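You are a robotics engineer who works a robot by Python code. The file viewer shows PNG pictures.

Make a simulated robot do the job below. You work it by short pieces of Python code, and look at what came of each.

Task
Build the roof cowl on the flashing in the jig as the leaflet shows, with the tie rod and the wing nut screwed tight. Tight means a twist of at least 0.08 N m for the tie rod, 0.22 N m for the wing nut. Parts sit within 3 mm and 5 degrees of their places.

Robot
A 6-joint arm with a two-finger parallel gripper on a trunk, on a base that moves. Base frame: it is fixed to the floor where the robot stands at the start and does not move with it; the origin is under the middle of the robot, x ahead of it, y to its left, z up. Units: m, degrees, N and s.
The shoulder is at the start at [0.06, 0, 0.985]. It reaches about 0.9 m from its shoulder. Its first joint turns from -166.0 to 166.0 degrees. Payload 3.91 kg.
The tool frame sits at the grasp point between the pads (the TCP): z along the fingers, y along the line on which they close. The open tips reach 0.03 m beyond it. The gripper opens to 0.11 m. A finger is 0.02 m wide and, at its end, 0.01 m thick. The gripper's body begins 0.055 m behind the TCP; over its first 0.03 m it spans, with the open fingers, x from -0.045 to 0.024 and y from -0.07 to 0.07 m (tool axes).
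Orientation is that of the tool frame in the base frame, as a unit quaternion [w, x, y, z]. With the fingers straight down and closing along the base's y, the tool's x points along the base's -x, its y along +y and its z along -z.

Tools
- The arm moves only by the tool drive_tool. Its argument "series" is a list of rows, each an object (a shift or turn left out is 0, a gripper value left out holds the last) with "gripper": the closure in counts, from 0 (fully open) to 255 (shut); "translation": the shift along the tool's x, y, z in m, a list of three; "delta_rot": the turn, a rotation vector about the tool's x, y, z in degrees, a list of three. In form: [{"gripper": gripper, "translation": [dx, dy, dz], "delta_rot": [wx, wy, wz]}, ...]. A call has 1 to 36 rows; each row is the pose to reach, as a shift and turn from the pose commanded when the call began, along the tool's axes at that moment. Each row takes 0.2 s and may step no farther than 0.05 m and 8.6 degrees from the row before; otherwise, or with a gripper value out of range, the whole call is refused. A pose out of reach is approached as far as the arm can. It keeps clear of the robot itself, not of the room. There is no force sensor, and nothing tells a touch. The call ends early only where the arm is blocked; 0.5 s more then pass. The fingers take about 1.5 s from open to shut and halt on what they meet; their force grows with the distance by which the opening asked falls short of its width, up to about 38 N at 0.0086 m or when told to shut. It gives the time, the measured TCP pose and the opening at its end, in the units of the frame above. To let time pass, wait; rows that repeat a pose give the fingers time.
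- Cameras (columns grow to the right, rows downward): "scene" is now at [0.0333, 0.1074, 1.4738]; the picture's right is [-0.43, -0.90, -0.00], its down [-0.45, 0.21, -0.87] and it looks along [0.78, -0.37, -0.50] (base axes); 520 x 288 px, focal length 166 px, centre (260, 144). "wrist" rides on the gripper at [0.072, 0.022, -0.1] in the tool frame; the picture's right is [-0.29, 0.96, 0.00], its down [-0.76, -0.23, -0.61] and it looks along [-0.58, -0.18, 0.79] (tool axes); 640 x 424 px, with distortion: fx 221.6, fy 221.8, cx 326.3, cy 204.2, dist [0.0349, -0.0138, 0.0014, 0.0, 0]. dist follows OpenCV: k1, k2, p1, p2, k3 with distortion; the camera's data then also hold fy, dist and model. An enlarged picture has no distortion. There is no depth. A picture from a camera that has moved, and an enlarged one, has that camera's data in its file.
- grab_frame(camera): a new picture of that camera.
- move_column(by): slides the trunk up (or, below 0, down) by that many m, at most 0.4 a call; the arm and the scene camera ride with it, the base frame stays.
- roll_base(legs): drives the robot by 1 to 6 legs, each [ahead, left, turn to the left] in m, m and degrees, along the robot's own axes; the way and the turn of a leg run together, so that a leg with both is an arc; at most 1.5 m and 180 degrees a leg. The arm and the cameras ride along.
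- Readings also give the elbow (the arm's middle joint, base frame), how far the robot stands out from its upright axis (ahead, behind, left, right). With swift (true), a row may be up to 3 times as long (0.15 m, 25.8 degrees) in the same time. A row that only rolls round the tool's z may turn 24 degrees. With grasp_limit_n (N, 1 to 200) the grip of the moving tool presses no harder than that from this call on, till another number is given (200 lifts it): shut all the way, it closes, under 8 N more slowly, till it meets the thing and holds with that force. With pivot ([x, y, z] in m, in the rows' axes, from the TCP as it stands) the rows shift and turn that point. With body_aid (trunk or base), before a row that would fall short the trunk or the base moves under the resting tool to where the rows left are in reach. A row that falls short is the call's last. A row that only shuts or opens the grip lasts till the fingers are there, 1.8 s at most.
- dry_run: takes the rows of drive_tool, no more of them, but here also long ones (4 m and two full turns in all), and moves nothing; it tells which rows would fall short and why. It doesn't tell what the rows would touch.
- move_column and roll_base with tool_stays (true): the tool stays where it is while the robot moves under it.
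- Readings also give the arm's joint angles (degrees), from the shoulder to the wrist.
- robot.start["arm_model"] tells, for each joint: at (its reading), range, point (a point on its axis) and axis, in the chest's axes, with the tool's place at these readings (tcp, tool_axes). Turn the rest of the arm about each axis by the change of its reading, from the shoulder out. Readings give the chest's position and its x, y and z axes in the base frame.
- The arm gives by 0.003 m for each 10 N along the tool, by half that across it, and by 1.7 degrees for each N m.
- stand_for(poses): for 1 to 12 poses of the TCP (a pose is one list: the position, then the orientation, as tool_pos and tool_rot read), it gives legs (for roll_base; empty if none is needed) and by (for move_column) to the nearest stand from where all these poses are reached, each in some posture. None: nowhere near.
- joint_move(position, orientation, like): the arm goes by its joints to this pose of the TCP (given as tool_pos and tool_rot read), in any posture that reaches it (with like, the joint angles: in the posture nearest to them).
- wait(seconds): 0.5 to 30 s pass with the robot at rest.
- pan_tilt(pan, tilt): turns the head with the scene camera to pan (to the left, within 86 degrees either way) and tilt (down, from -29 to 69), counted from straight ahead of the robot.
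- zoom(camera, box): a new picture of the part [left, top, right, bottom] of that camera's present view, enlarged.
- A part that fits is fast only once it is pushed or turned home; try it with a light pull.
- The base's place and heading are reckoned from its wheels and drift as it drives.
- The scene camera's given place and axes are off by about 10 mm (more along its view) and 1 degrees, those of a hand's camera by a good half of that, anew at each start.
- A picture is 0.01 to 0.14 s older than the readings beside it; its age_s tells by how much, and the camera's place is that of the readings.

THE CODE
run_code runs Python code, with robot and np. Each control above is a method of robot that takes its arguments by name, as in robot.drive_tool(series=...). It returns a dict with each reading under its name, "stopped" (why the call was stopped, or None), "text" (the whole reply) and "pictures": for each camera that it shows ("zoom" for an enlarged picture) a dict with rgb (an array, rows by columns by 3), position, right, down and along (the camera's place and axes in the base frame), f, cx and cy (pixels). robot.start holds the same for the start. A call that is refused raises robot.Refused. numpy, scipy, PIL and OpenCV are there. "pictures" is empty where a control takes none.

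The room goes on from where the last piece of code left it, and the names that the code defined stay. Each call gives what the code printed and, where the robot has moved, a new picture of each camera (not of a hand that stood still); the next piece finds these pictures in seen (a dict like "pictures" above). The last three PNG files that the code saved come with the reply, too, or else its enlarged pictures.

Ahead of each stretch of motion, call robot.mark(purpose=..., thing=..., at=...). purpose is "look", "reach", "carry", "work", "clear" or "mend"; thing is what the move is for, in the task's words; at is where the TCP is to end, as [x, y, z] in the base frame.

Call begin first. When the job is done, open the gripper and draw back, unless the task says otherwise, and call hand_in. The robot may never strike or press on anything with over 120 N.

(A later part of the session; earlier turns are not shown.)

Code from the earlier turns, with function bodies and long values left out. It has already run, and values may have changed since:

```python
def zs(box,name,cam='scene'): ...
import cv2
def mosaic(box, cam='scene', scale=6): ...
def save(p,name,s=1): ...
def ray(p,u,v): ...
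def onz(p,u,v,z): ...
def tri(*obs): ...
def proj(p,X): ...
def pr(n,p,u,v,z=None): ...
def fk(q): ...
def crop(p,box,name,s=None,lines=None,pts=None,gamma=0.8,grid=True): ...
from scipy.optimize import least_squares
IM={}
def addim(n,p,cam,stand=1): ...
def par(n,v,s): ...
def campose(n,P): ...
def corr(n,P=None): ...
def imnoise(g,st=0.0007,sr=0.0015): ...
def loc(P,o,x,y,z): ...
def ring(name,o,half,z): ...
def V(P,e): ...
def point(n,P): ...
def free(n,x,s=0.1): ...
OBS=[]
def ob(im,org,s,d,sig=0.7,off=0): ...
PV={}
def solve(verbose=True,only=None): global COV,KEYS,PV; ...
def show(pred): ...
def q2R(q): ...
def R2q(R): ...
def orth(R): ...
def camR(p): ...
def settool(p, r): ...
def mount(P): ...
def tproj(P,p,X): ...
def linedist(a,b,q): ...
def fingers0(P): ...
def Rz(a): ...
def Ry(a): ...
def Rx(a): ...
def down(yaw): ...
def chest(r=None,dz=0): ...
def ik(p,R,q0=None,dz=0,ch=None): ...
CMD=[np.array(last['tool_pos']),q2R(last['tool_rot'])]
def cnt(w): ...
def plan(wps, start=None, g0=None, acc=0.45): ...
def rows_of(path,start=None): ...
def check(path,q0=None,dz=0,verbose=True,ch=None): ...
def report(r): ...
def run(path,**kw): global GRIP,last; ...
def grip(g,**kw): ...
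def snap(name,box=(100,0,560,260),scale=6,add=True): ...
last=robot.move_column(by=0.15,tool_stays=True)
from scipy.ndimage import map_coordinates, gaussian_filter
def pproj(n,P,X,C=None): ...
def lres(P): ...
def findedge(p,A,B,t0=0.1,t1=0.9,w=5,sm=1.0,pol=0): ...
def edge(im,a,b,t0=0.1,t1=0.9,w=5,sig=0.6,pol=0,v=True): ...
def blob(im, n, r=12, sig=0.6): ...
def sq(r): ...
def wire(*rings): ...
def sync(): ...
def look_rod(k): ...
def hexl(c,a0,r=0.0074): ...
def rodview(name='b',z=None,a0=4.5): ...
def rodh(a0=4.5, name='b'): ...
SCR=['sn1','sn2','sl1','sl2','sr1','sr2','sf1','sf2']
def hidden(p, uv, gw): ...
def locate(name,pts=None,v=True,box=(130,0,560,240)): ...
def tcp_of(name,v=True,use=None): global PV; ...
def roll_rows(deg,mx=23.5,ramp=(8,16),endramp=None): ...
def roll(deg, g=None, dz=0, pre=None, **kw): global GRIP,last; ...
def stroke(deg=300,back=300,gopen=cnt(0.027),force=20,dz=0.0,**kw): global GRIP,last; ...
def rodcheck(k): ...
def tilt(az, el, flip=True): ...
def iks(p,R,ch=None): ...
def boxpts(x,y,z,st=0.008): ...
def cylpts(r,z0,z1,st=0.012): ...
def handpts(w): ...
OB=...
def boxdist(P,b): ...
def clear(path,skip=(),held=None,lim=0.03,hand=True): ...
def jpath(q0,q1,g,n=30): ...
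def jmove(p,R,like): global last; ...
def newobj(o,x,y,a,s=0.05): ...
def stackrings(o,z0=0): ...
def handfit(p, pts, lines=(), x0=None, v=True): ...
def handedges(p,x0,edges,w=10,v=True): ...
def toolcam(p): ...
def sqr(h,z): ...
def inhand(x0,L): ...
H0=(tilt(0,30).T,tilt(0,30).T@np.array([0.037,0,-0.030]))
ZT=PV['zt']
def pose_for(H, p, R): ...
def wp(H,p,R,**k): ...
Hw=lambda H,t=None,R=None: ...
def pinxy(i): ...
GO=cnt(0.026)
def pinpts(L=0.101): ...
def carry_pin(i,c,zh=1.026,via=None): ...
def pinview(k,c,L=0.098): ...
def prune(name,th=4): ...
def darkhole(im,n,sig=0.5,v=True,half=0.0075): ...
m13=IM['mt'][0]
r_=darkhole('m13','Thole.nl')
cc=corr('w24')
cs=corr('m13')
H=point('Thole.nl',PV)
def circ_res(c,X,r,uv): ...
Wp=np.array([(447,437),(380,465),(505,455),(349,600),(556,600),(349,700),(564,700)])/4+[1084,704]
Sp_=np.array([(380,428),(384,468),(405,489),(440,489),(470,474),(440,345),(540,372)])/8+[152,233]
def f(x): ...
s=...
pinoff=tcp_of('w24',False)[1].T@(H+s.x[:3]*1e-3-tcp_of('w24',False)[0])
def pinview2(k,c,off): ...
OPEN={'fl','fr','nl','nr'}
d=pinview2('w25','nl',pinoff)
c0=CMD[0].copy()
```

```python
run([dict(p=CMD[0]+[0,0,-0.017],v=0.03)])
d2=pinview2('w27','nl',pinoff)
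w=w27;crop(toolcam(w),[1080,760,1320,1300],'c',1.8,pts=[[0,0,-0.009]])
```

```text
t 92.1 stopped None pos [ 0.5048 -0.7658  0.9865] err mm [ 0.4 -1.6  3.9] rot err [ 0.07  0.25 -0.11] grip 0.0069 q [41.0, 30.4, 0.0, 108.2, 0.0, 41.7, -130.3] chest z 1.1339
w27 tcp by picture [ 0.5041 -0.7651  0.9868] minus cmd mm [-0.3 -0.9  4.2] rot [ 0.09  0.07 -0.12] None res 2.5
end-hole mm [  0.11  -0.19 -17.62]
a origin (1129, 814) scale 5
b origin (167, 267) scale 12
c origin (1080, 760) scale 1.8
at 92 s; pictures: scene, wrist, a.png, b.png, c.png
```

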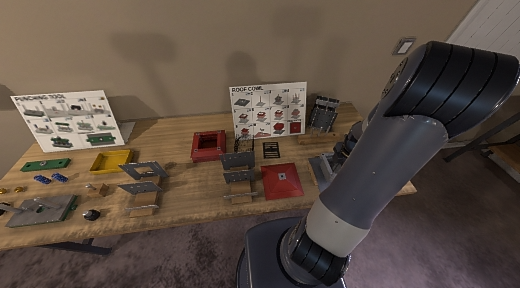

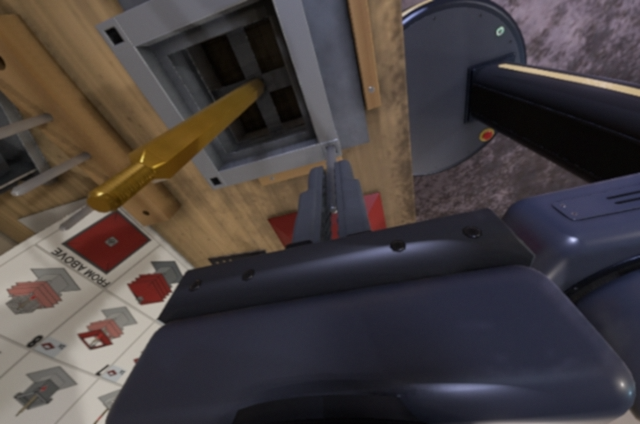

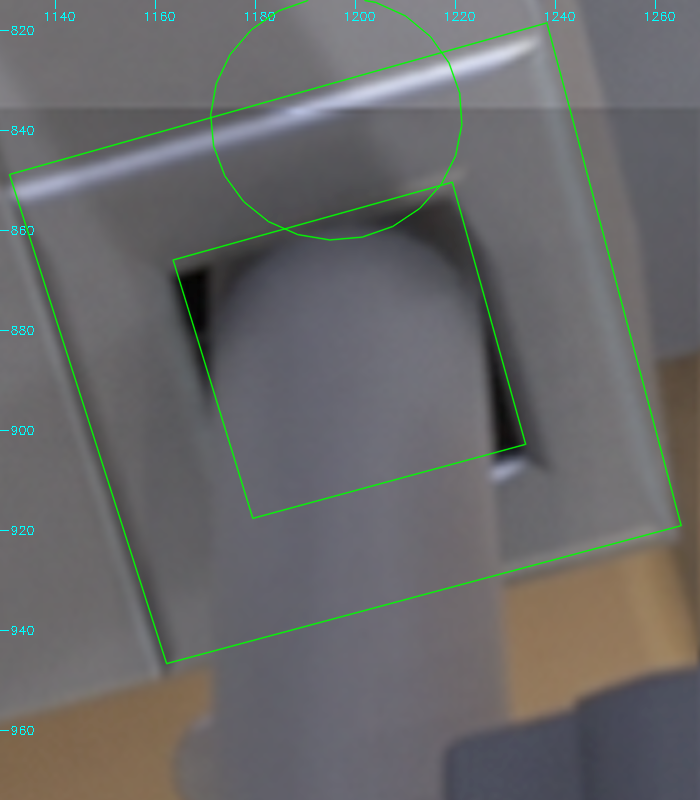

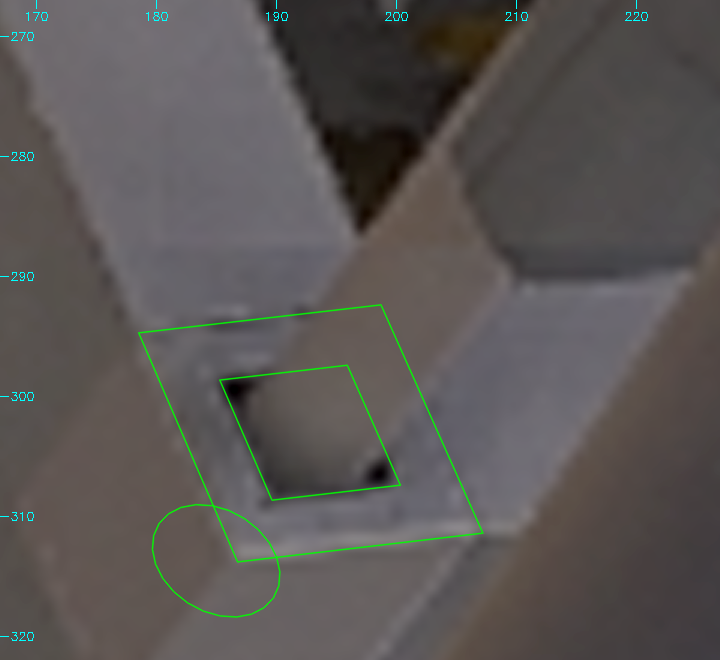

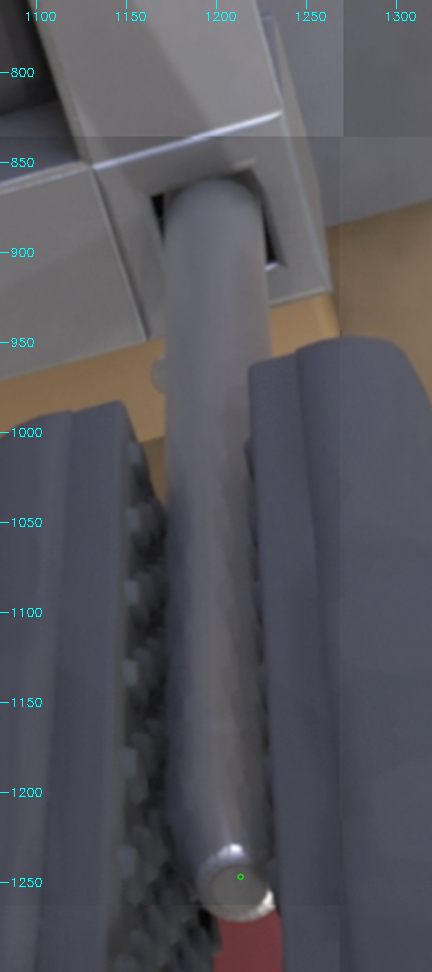

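```python
cc=corr('w24');H=point('Thole.nl',PV);Ta=np.degrees(PV['Ta'])
for u,v in[(350,383),(435,357),(522,331)]:
    o,dv=ray(cc,1084+u/4,704+v/4);ol=Rz(Ta).T@(o-H);dl=Rz(Ta).T@dv
    print([ (ol+dl*(y-ol[1])/dl[1])*1000 for y in(0.0041,0.0043,0.0045)])
for u,v in[(320,310),(510,253),(560,430),(370,478)]: print(Rz(Ta).T@(onz(cc,1084+u/4,704+v/4,H[2])-H)*1000)
crop(toolcam(w18),[2300,650,2800,1000],'a',2.5,gamma=0.5)
crop(w27,[0,100,400,400],'b',3,gamma=0.5)
```

```text
[array([  5.1575,   4.1   , -13.1743]), array([  5.2129,   4.3   , -13.7506]), array([  5.2683,   4.5   , -14.327 ])]
[array([  1.1698,   4.1   , -13.3423]), array([  1.2156,   4.3   , -13.919 ]), array([  1.2614,   4.5   , -14.4958])]
[array([ -2.8913,   4.1   , -13.4363]), array([ -2.8553,   4.3   , -14.0132]), array([ -2.8193,   4.5   , -14.5902])]
[ 4.2274 -3.8368  0.    ]
[-4.1128 -3.8916  0.    ]
[-4.1694  4.0363  0.    ]
[4.2299 3.7605 0.    ]
a origin (2300, 650) scale 2.5
b origin (0, 100) scale 3
at 92 s; pictures: a.png, b.png
```

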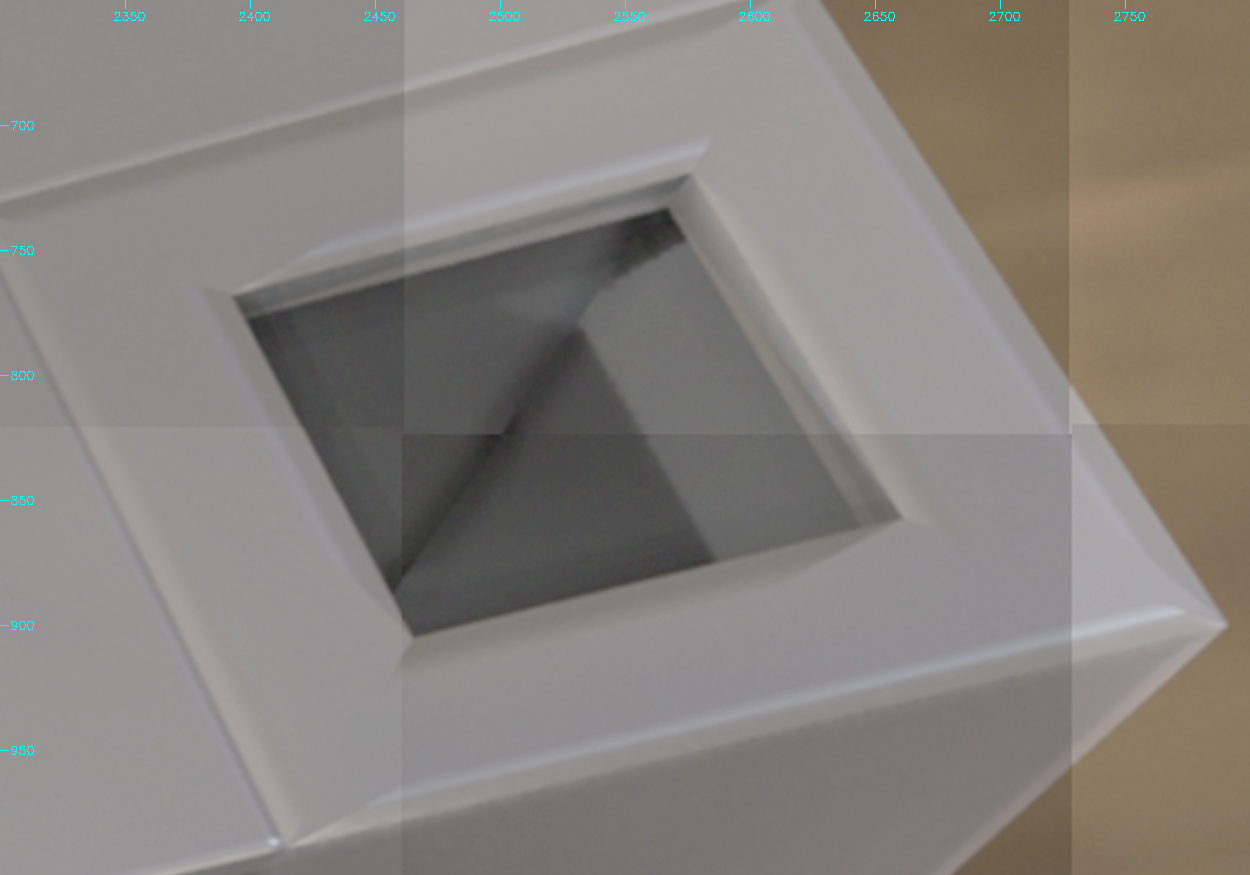

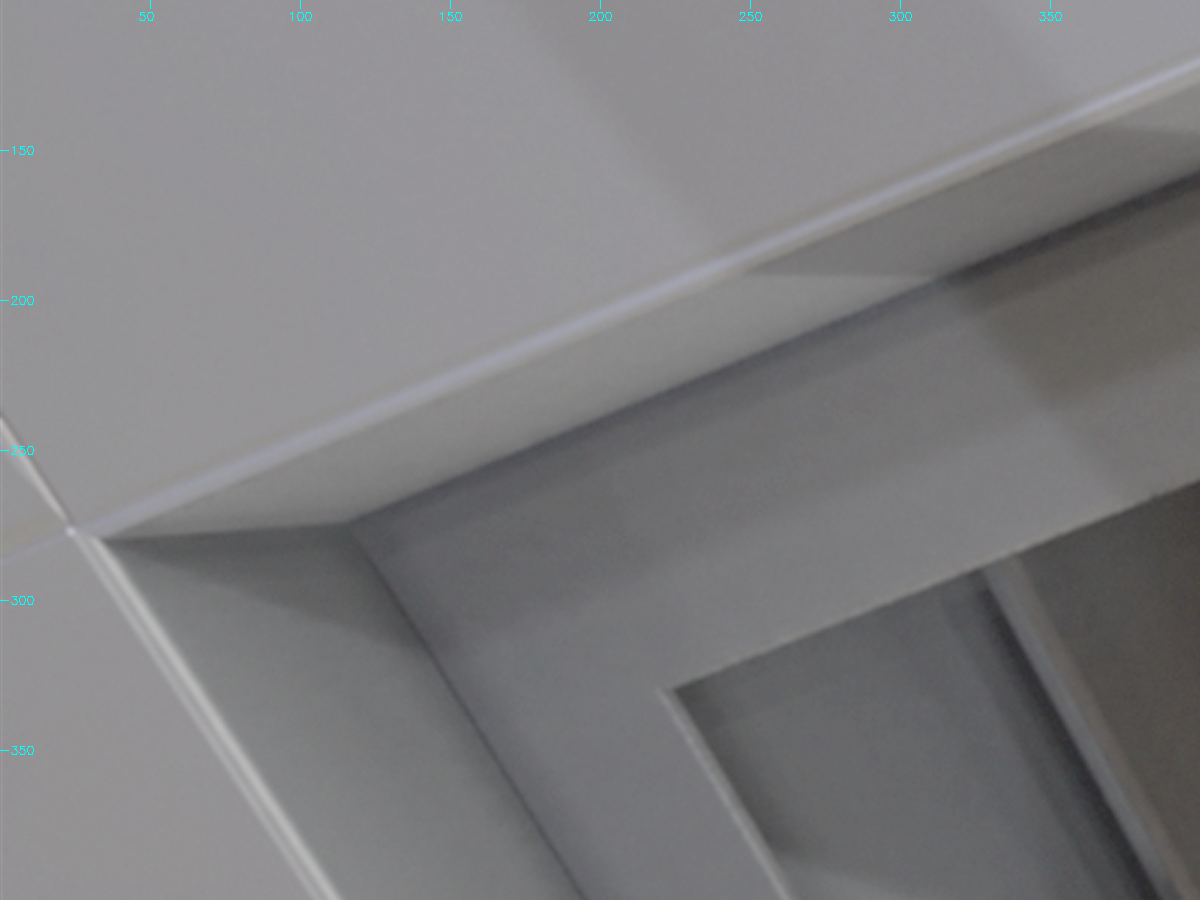

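```python
robot.mark(purpose='work',thing='post',at=[float(CMD[0][0]),float(CMD[0][1]),0.985])
run([dict(p=CMD[0]+[0,0,-0.004],v=0.02)])
d2=pinview2('w28','nl',pinoff)
crop(toolcam(w28),[1080,760,1320,1300],'c',1.8,pts=[[0,0,-0.009]])
crop(toolcam(w18),[430,1200,720,1450],'b',3,gamma=0.45)
```

```text
t 92.8 stopped None pos [ 0.5051 -0.7653  0.9864] err mm [ 0.7 -1.1  7.8] rot err [-0.17  0.32 -0.11] grip 0.0069 q [40.7, 30.4, 0.0, 108.2, -0.4, 41.5, -129.7] chest z 1.1342
w28 tcp by picture [ 0.5052 -0.7652  0.9926] minus cmd mm [ 0.9 -1.  14. ] rot [-0.12  0.21  0.56] None res 0.8
end-hole mm [  1.02  -0.63 -11.86]
a origin (1135, 800) scale 5
b origin (167, 267) scale 12
c origin (1080, 760) scale 1.8
b origin (430, 1200) scale 3
at 93 s; pictures: scene, wrist, a.png, c.png, b.png
```

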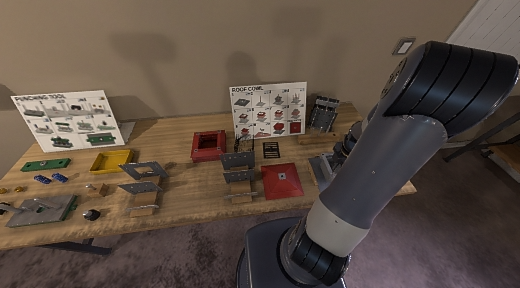

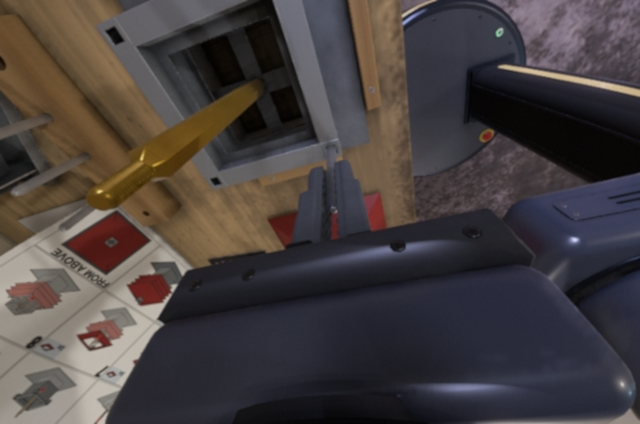

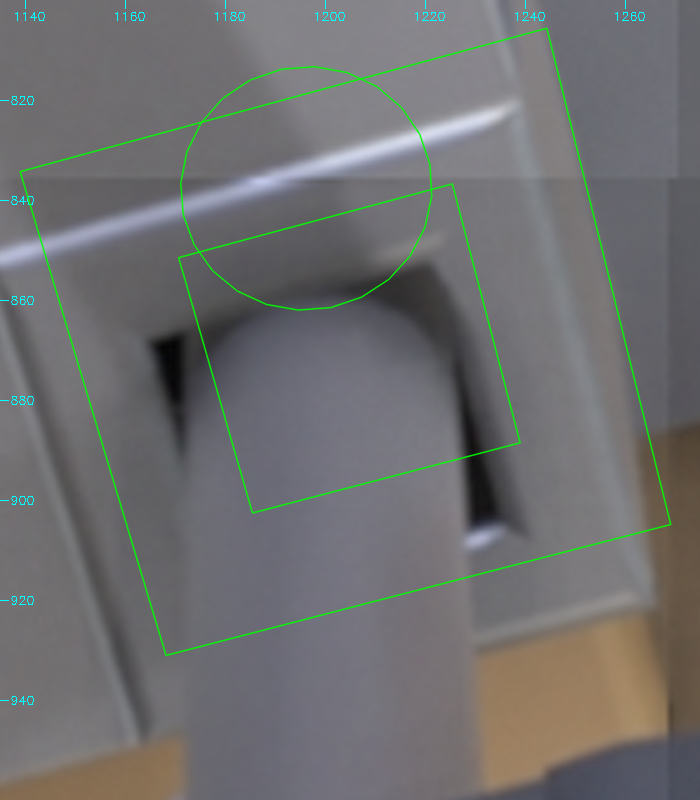

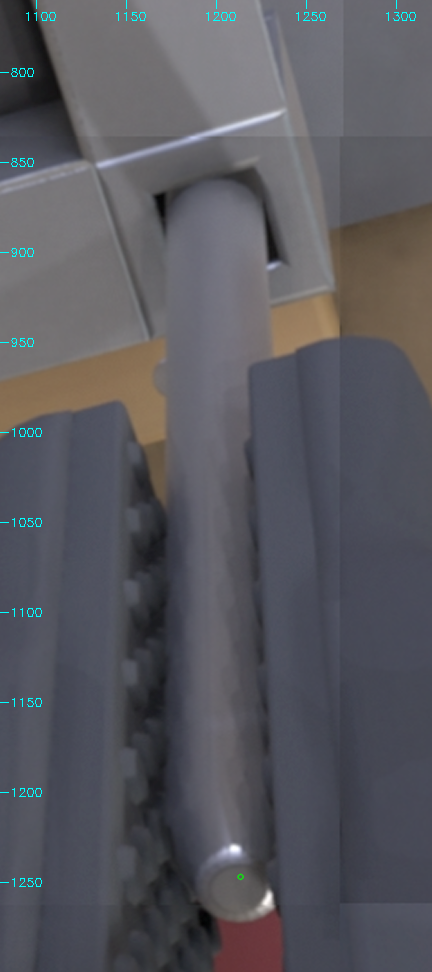

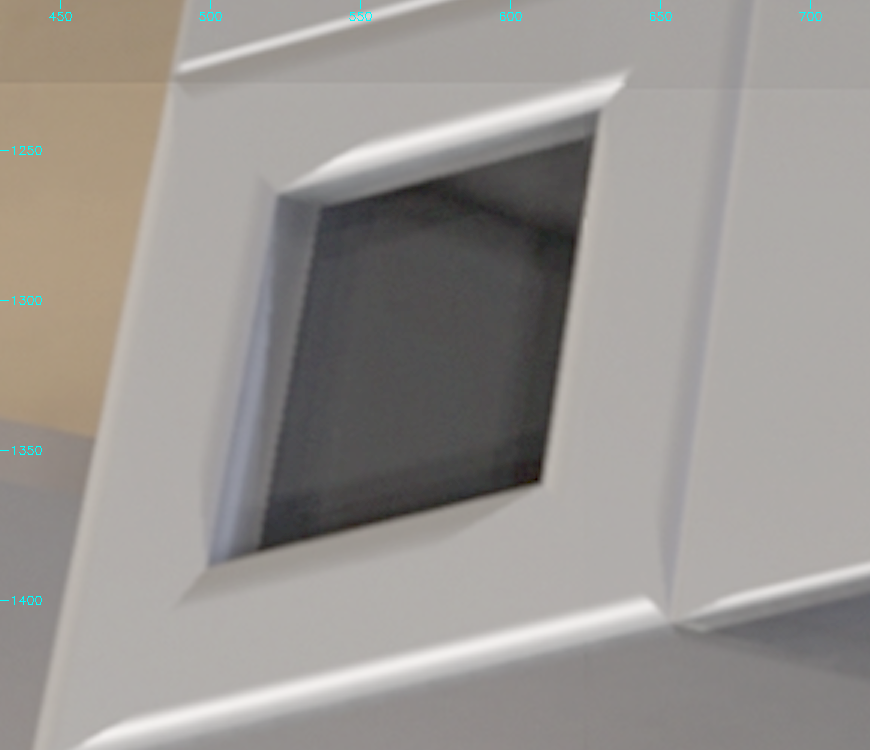

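```python
OBS[:]=[o for o in OBS if o[0] not in('w28',)]
tc=toolcam(w18)
def inpart(H,u,v):
    o,dv=ray(tc,u,v);return H[0].T@(o-H[1]),H[0].T@dv
cs_=[]
for u,v in[(278,193),(600,108),(542,485),(210,567)]:
    o,dv=inpart(H0,430+u/3,1200+v/3);x=o+dv*(0.0897-o[2])/dv[2];cs_.append(x)
hc=np.mean(cs_,0);print((np.array(cs_)-hc)*1000,hc)
for u,v in[(440,185),(510,212),(575,240)]:
    o,dv=inpart(H0,430+u/3,1200+v/3);o=o-hc
    t=(o[1]-o[0])/(dv[0]-dv[1]);print((o+dv*t)*1000)
crop(w24,[1140,740,1250,850],'a',8,gamma=0.4)
u=proj(corr('w24'),point('Thole.fl',PV));crop(w24,[u[0]-50,u[1]-50,u[0]+50,u[1]+50],'b',7,gamma=0.4)
u=proj(corr('w24'),point('Thole.fr',PV));crop(w24,[u[0]-70,u[1]-70,u[0]+70,u[1]+70],'c',6,gamma=0.4)
```

```text
[[ 4.3062  4.3209  0.    ]
 [ 4.3157 -4.259   0.    ]
 [-4.2975 -4.2869  0.    ]
 [-4.3244  4.225   0.    ]] [-0.0579  0.0585  0.0897]
[ 7.1225  7.1225 -5.9383]
[ 6.941   6.941  -7.6618]
[ 6.6197  6.6197 -9.1968]
a origin (1140, 740) scale 8
b origin (540, 921) scale 7
c origin (63, 151) scale 6
at 93 s; pictures: a.png, b.png, c.png
```

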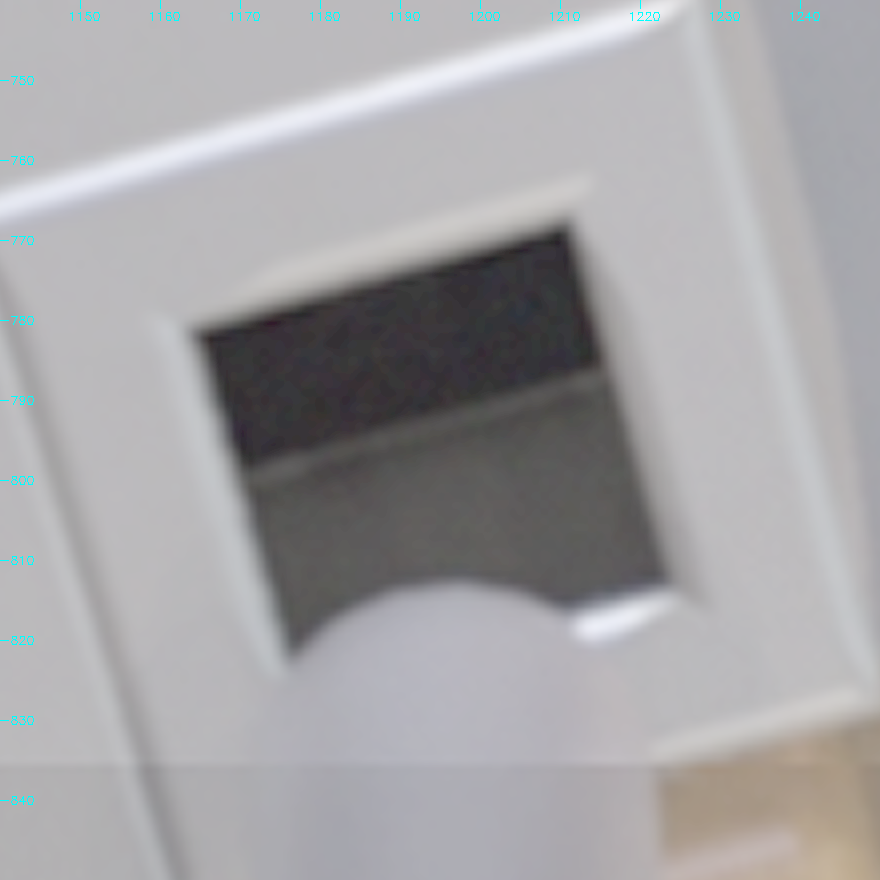

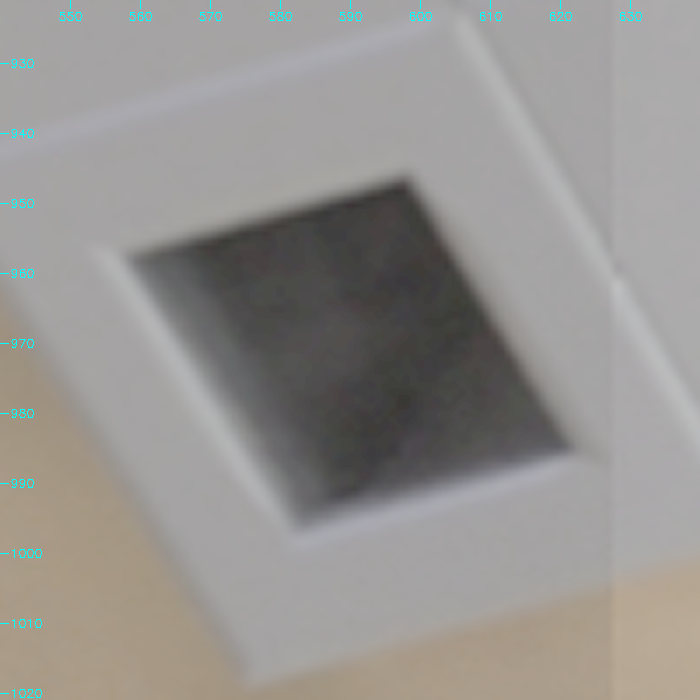

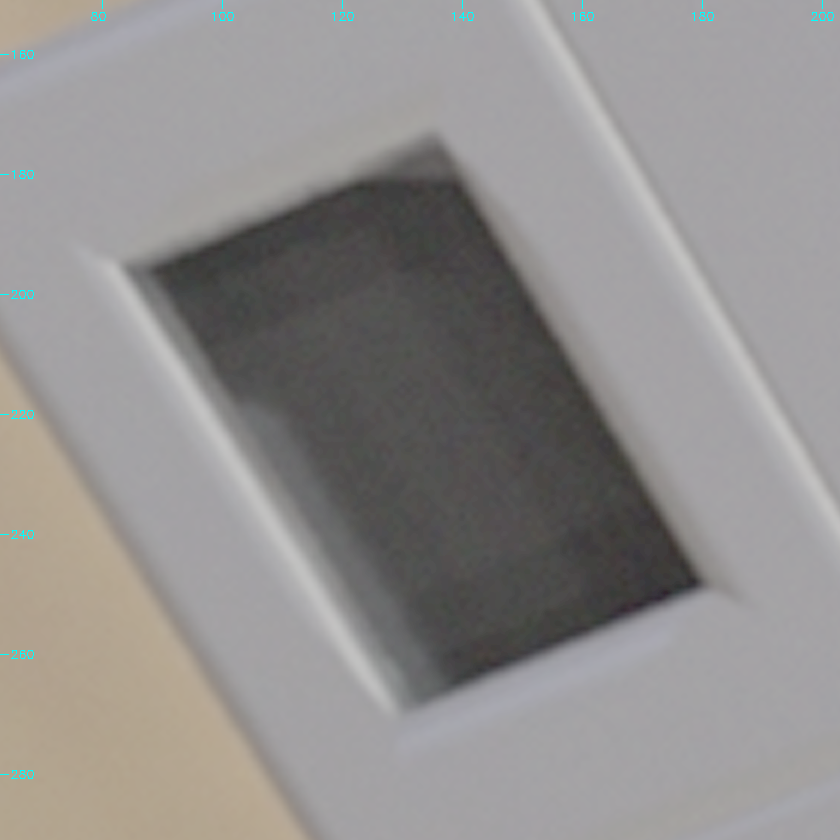

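```python
def release_pin(c,unload):
    H=point('Thole.'+c,PV);OPEN.discard(c)
    robot.mark(purpose='clear',thing='post',at=[float(H[0]),float(H[1]),1.045])
    p=CMD[0]+[0,0,unload]
    run([(p,CMD[1].copy(),255),(p,CMD[1].copy(),GO)])
    OB['post'+c]=(H[0],H[1],0,0.004,0.004,ZT+0.09,0.997)
def goto_pin(i,via=None):
    P=np.r_[pinxy(i),0.922]-[0.001,-0.0005,0]
    robot.mark(purpose='reach',thing='post',at=[float(x) for x in P])
    s=CMD[0].copy()
    wps=[dict(p=np.r_[s[:2],1.052],v=0.15,b=0.02)]+([dict(p=via,b=0.06)] if via is not None else [])+[dict(p=np.r_[P[:2]-[0.004,0],1.0],b=0.035),dict(p=P+[0,0,0.035],v=0.15,b=0.01),dict(p=P,v=0.1)]
    path=plan(wps);clear(path,lim=0.02);Q,bad=check(path);assert not bad
    run(path)
release_pin('nl',0.0075)
goto_pin(1,via=[0.64,-0.755,1.052])
snap('w29',(270,100,400,240),add=False);crop(toolcam(w29),[0,0,780,840],'a',0.9,lines=[([0,0,-0.009],[0,0,0.07])],pts=[[0,0,-0.009]])
lf=mosaic([0,230,230,424],'wrist',6);crop(lf,[0,0,1380,1164],'b',0.9)
```

```text
t 93.5 stopped None pos [ 0.5038 -0.7649  0.9852] err mm [-0.6 -0.7 -0.9] rot err [-0.17  0.32 -0.11] grip 0.0256 q [40.7, 30.3, 0.0, 108.4, -0.5, 41.4, -129.6] chest z 1.134
clearance {'pin1': (0.0085, 12), 'postnl': (0.0084, 1)}
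rows 13 bad [] end q [  24.   65.    0.   54.    0.   61. -113.] max step [4. 7. 0. 9. 0. 6. 4.]
t 96.6 stopped None pos [ 0.7808 -0.7494  0.9207] err mm [ 0.7  0.3 -1.3] rot err [-0.01  0.16 -0.19] grip 0.0256 q [23.8, 64.8, 0.0, 54.3, -0.1, 60.8, -113.0] chest z 1.1351
a origin (0, 0) scale 0.9
b origin (0, 0) scale 0.9
at 97 s; pictures: scene, wrist, a.png, b.png
```

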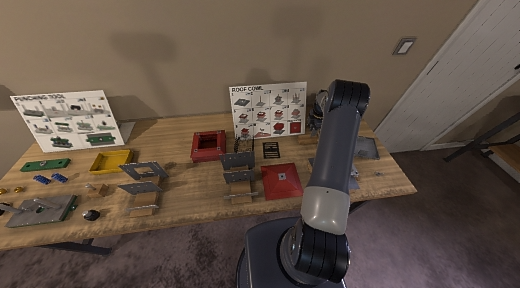

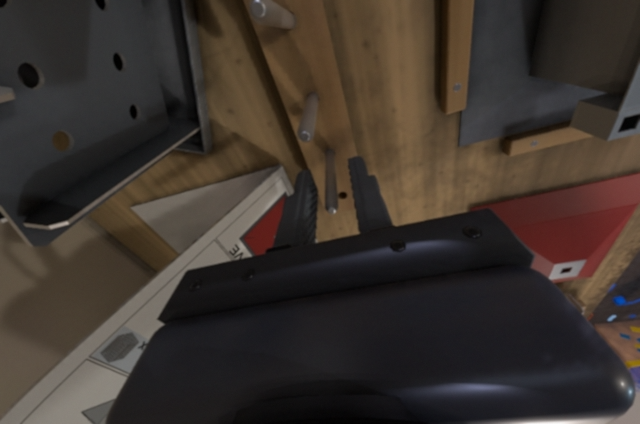

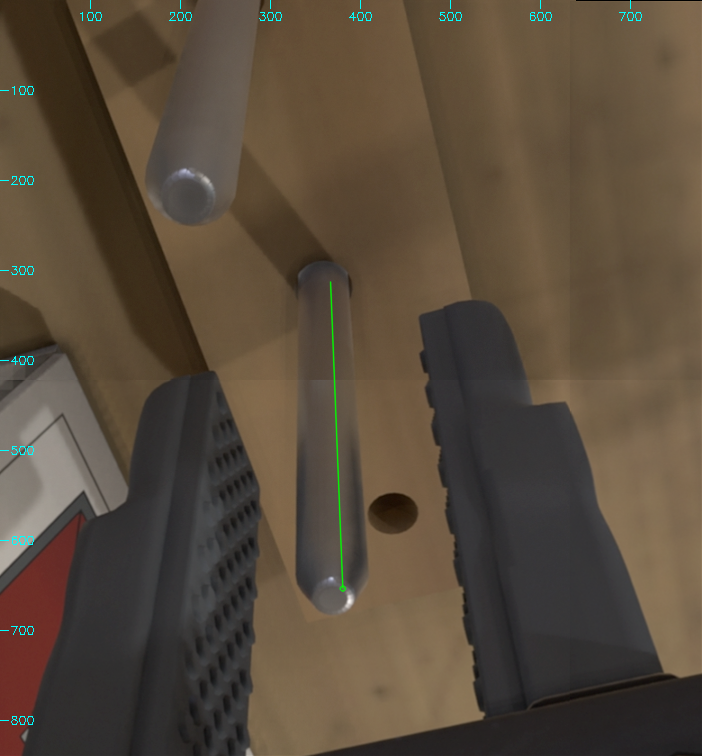

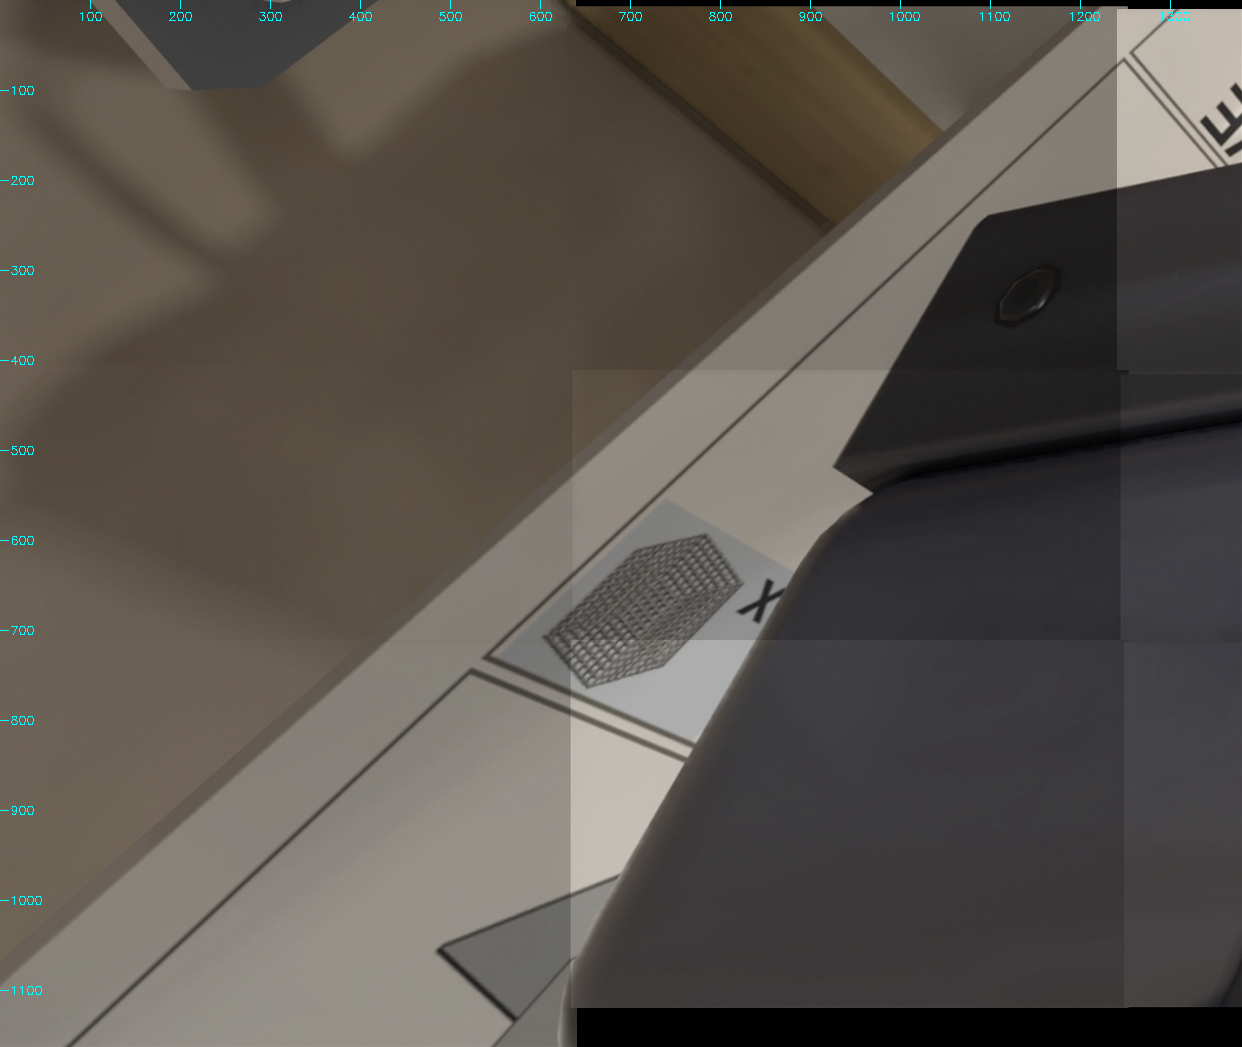

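```python
import io,contextlib
def occluded(o,X,names):
    P=X+(o-X)*np.linspace(0.02,1,120)[:,None]
    return any(boxdist(P,OB[n])<0.003 for n in names if n in OB)
def blob2(im,n):
    p=IM[im][0];X=point(n,PV);C=campose(im,PV);c=pproj(im,PV,X,C)
    if (X-C[0])@C[1][:,2]<0.03: return
    a=np.linspace(0,2*np.pi,17)[:-1];Q=np.array([pproj(im,PV,X+0.003*np.array([np.cos(t),np.sin(t),0]),C) for t in a]);area=cv2.contourArea(Q.astype(np.float32))
    r=int(np.abs(Q-c).max()*1.6)+8;x,y=int(round(c[0])),int(round(c[1]))
    if x-r<0 or y-r<0 or x+r>=p['rgb'].shape[1] or y+r>=p['rgb'].shape[0]: return
    A=p['rgb'][y-r:y+r+1,x-r:x+r+1].astype(float);k=gaussian_filter((A[...,0]-A[...,2])/(A.sum(2)+1),0.7)
    hi=np.percentile(k,75);lo=k[r-6:r+7,r-6:r+7].min()
    if hi-lo<0.06: return
    nn,lab,st,cen=cv2.connectedComponentsWithStats((k<(hi+lo)/2).astype(np.uint8))
    for j in range(1,nn):
        if 0.75<st[j,4]/area<1.3 and np.linalg.norm(cen[j]-r)<r*0.7: return cen[j]+[x-r,y-r]
def locate(name,v=True,box=(100,0,600,250),skip=None,**k):
    p=snap(name,box); imnoise(name,0.0012,0.0015); o,_=campose(name,PV);use=[]
    OBS[:]=[x for x in OBS if x[0]!=name]
    for n in SCR:
        X=point(n,PV)
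        if occluded(o,X,['stack','tube','rod','louvs','capon']) or hidden(p,pproj(name,PV,X),p['gw']): continue
        uv=blob2(name,n)
        if uv is not None: OBS.append((name,n,*uv,0.8));use.append(n)
    tcp_of(name,False)
    for c2 in OPEN:
        X=point('Thole.'+c2,PV)
        if c2==skip or hidden(p,pproj(name,PV,X),p['gw']) or occluded(o,X,['rod']+['post'+c for c in('nl','nr','fl','fr')]): continue
        r_=darkhole(name,'Thole.'+c2,v=False)
        if r_ and 0.0075<r_[1]<0.009: OBS.append((name,'Thole.'+c2,*r_[0],1.5));use.append(c2)
    return tcp_of(name,v,use)
def pinview2(k,c,off):
    t,R=locate(k,skip=c);H=point('Thole.'+c,PV);cc=corr(k);u=proj(cc,H);E=t+R@off
    print('end-hole mm',((E-H)*1000).round(2))
    a=np.linspace(0,2*np.pi,25);C=E+0.00395*np.c_[np.cos(a),np.sin(a),0*a]
    L=[(Rz(3.6)@a+H,Rz(3.6)@b+H) for a,b in sqr(.0042,0)+sqr(.008,0)]+list(zip(C[:-1],C[1:]))
    crop(cc,[u[0]-70,u[1]-70,u[0]+70,u[1]+90],'a',5,lines=L)
    m=mosaic([300,125,386,200]);addim('mt',m,'s');m['grp']='m4';cs=corr('mt');u=proj(cs,H)
    crop(cs,[u[0]-25,u[1]-35,u[0]+35,u[1]+20],'b',12,lines=L)
    return E-H
grip(255); assert 0.005<last['grip_width']<0.013
H=carry_pin(1,'fl',zh=1.017); d=pinview2('w30','fl',pinoff)
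crop(toolcam(w30),[1260,760,1500,1300],'c',1.8,pts=[[0,0,-0.009]])
```

```text
t 97.3 stopped None pos [ 0.7807 -0.7494  0.9207] err mm [ 0.6  0.3 -1.3] rot err [-0.08 -0.08 -0.11] grip 0.0065 q [23.8, 64.7, 0.0, 54.5, -0.1, 60.6, -113.0] chest z 1.1351
clearance {'stack': (0.0056, 8), 'tube': (0.0104, 8)}
rows 9 bad [] end q [  32.   37.    0.   89.    0.   54. -121.] max step [2. 7. 0. 9. 0. 3. 2.]
t 99.5 stopped None pos [ 0.6183 -0.7589  1.0171] err mm [-1.2 -1.1  0.1] rot err [-0.08  0.08 -0.11] grip 0.0065 q [31.6, 37.0, 0.0, 88.8, -0.2, 54.3, -120.8] chest z 1.1351
w30 tcp by picture [ 0.6183 -0.7586  1.0169] minus cmd mm [-1.3 -0.8 -0.1] rot [-0.07  0.14 -0.13] ['sl1', 'sl2', 'sf1', 'sf2'] res 0.3
end-hole mm [-1.38 -1.17 12.45]
a origin (1288, 744) scale 5
b origin (112, 142) scale 12
c origin (1260, 760) scale 1.8
at 100 s; pictures: scene, wrist, a.png, b.png, c.png
```

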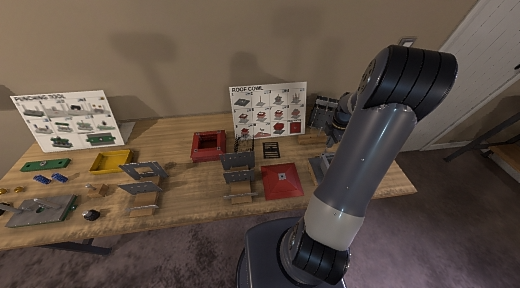

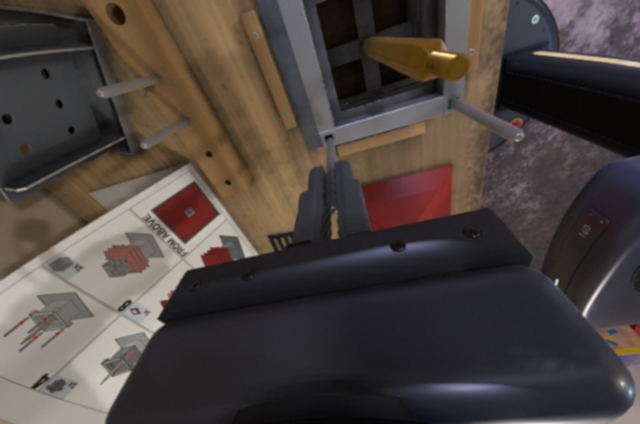

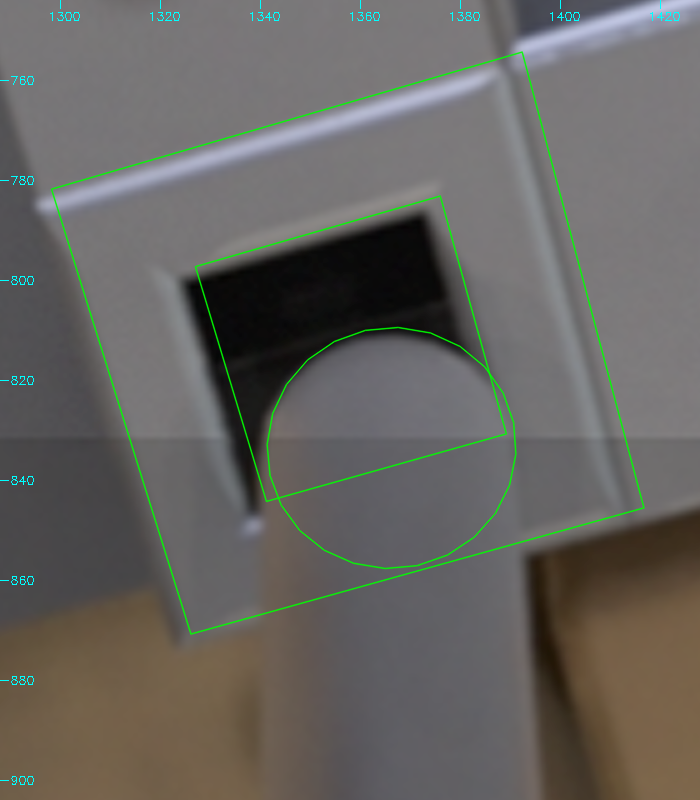

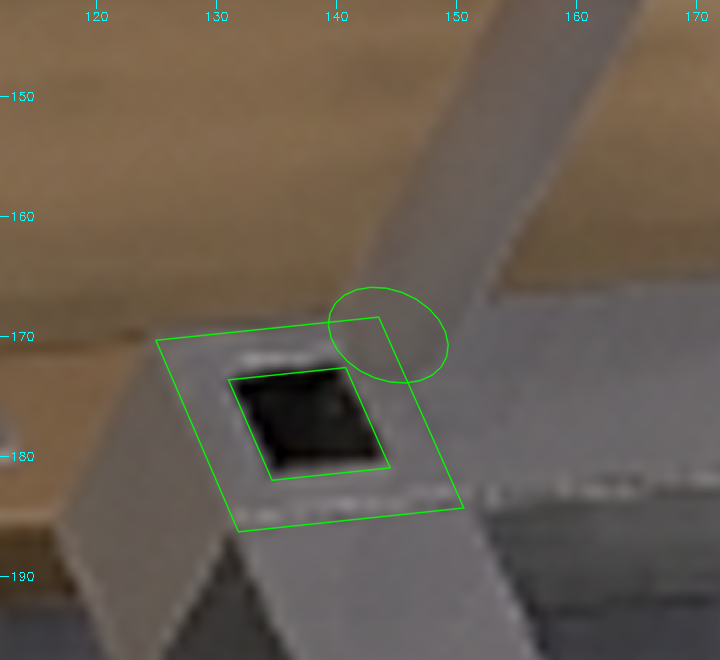

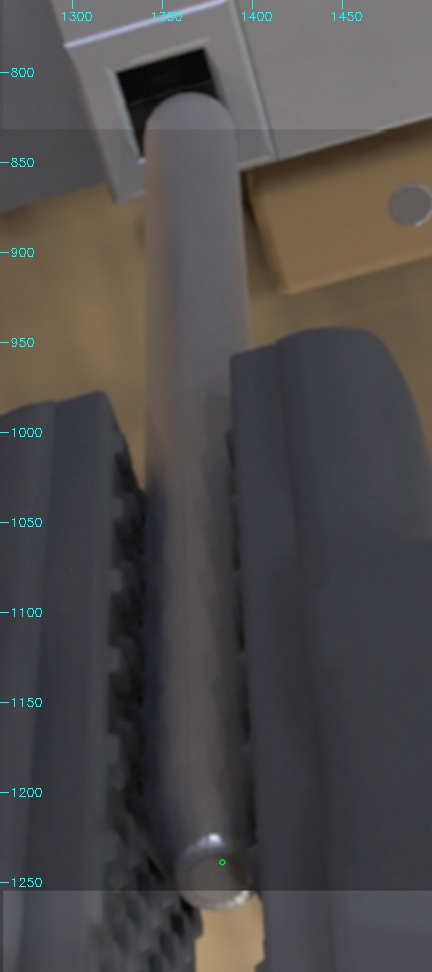

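```python
lf=mosaic([0,280,110,400],'wrist',6);crop(lf,[0,0,660,720],'a',1.5)
def insert_pin(dx,dy,zseat):
    c0=CMD[0].copy();x,y=c0[0]+dx,c0[1]+dy
    run([dict(p=[x,y,zseat+0.024],v=0.04,b=0.002),dict(p=[x,y,zseat+0.012],v=0.025)])
    assert last['tool_pos'][2]-CMD[0][2]<0.0028,'caught on the rim'
    run([dict(p=[x,y,zseat-0.003],v=0.04)])
insert_pin(0.0018,0.0014,0.985)
d2=pinview2('w31','fl',pinoff);crop(lf,[0,0,660,720],'c',1.5)
```

```text
a origin (0, 0) scale 1.5
t 100.6 stopped None pos [ 0.621  -0.7578  0.9972] err mm [-0.3 -1.4  0.2] rot err [-0.08  0.08 -0.03] grip 0.0065 q [31.4, 39.3, 0.0, 89.2, -0.2, 51.5, -120.5] chest z 1.1351
t 101.4 stopped None pos [ 0.6211 -0.7571  0.9852] err mm [-0.2 -0.7  3.2] rot err [-0.17  0.16 -0.27] grip 0.0065 q [31.2, 40.8, 0.0, 89.3, -0.3, 50.1, -120.3] chest z 1.1353
w31 tcp by picture [ 0.6213 -0.7567  0.9856] minus cmd mm [-0.  -0.3  3.6] rot [-0.15  0.2  -0.16] ['sl2', 'sf1', 'sf2'] res 0.3
end-hole mm [  1.55   0.59 -18.87]
a origin (1307, 805) scale 5
b origin (112, 142) scale 12
c origin (0, 0) scale 1.5
at 101 s; pictures: scene, wrist, a.png, b.png, c.png
```

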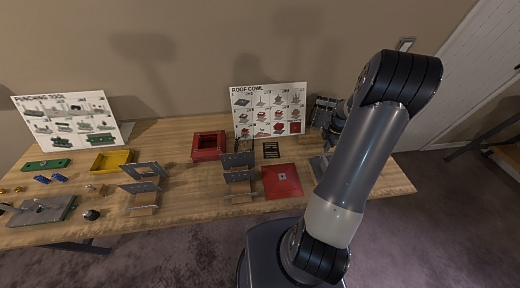

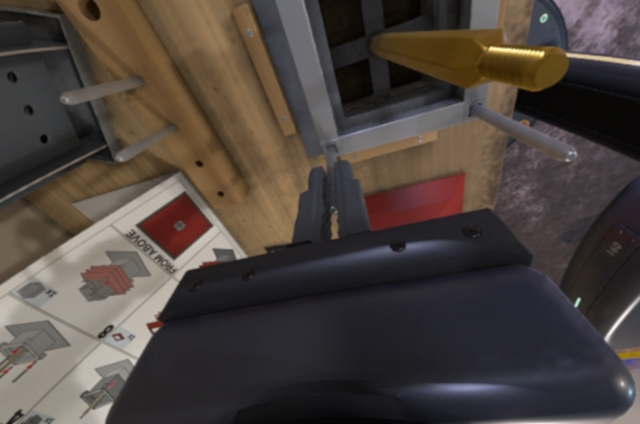

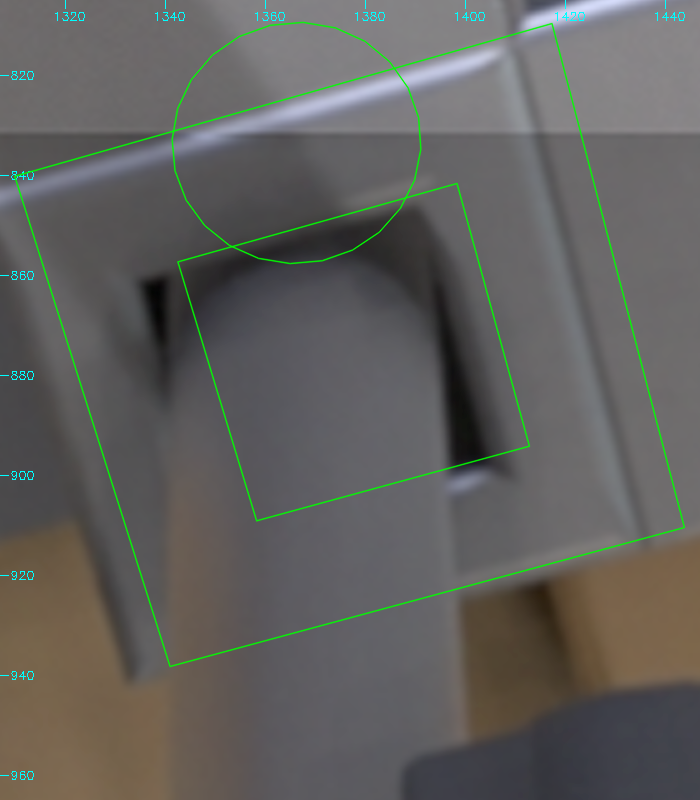

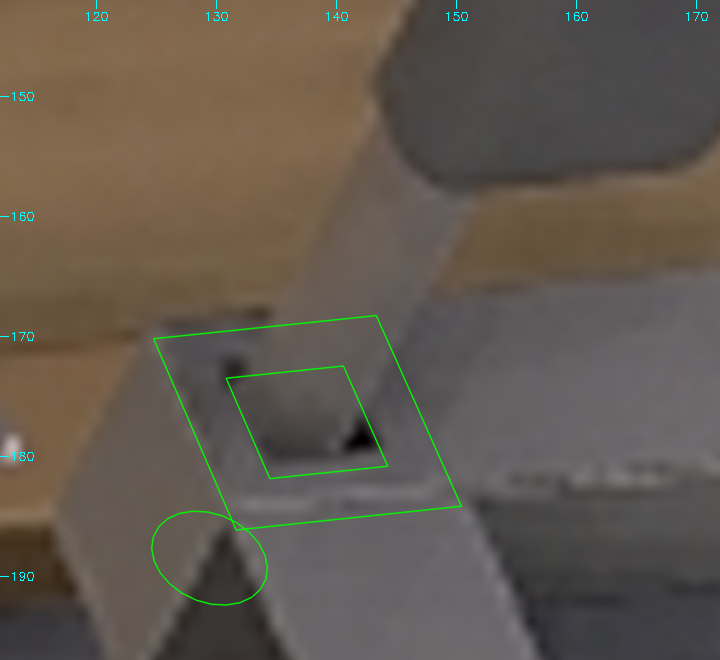

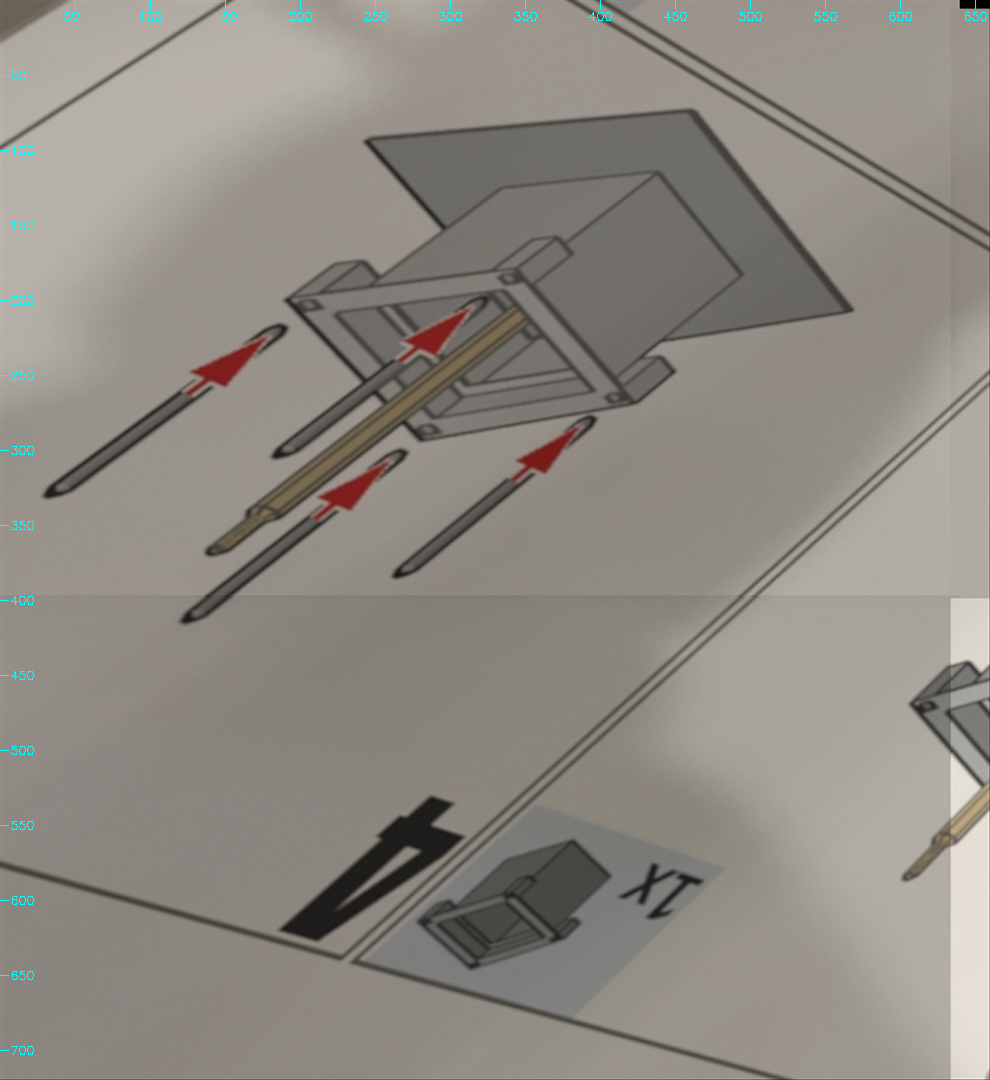

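```python
release_pin('fl',0.0035)
goto_pin(3,via=[0.70,-0.79,1.05])
snap('w32',(270,100,400,240),add=False);crop(toolcam(w32),[0,0,780,840],'a',0.9,lines=[([0,0,-0.009],[0,0,0.07])],pts=[[0,0,-0.009]])
```

```text
t 102.2 stopped None pos [ 0.6213 -0.7575  0.9859] err mm [-0.  -1.1  0.4] rot err [-0.17  0.32 -0.11] grip 0.0259 q [31.2, 40.8, 0.0, 89.2, -0.3, 50.2, -120.3] chest z 1.1351
clearance {'pin3': (0.0077, 8), 'postfl': (0.0069, 1)}
rows 11 bad [] end q [  31.   71.    0.   40.    0.   68. -121.] max step [ 0.  8.  0. 11.  0.  5.  0.]
t 105.0 stopped None pos [ 0.7869 -0.8392  0.9213] err mm [ 0.3 -0.  -0.7] rot err [-0.01  0.16 -0.27] grip 0.0259 q [31.2, 71.3, 0.0, 40.3, 0.0, 68.3, -120.5] chest z 1.1337
a origin (0, 0) scale 0.9
at 105 s; pictures: scene, wrist, a.png
```

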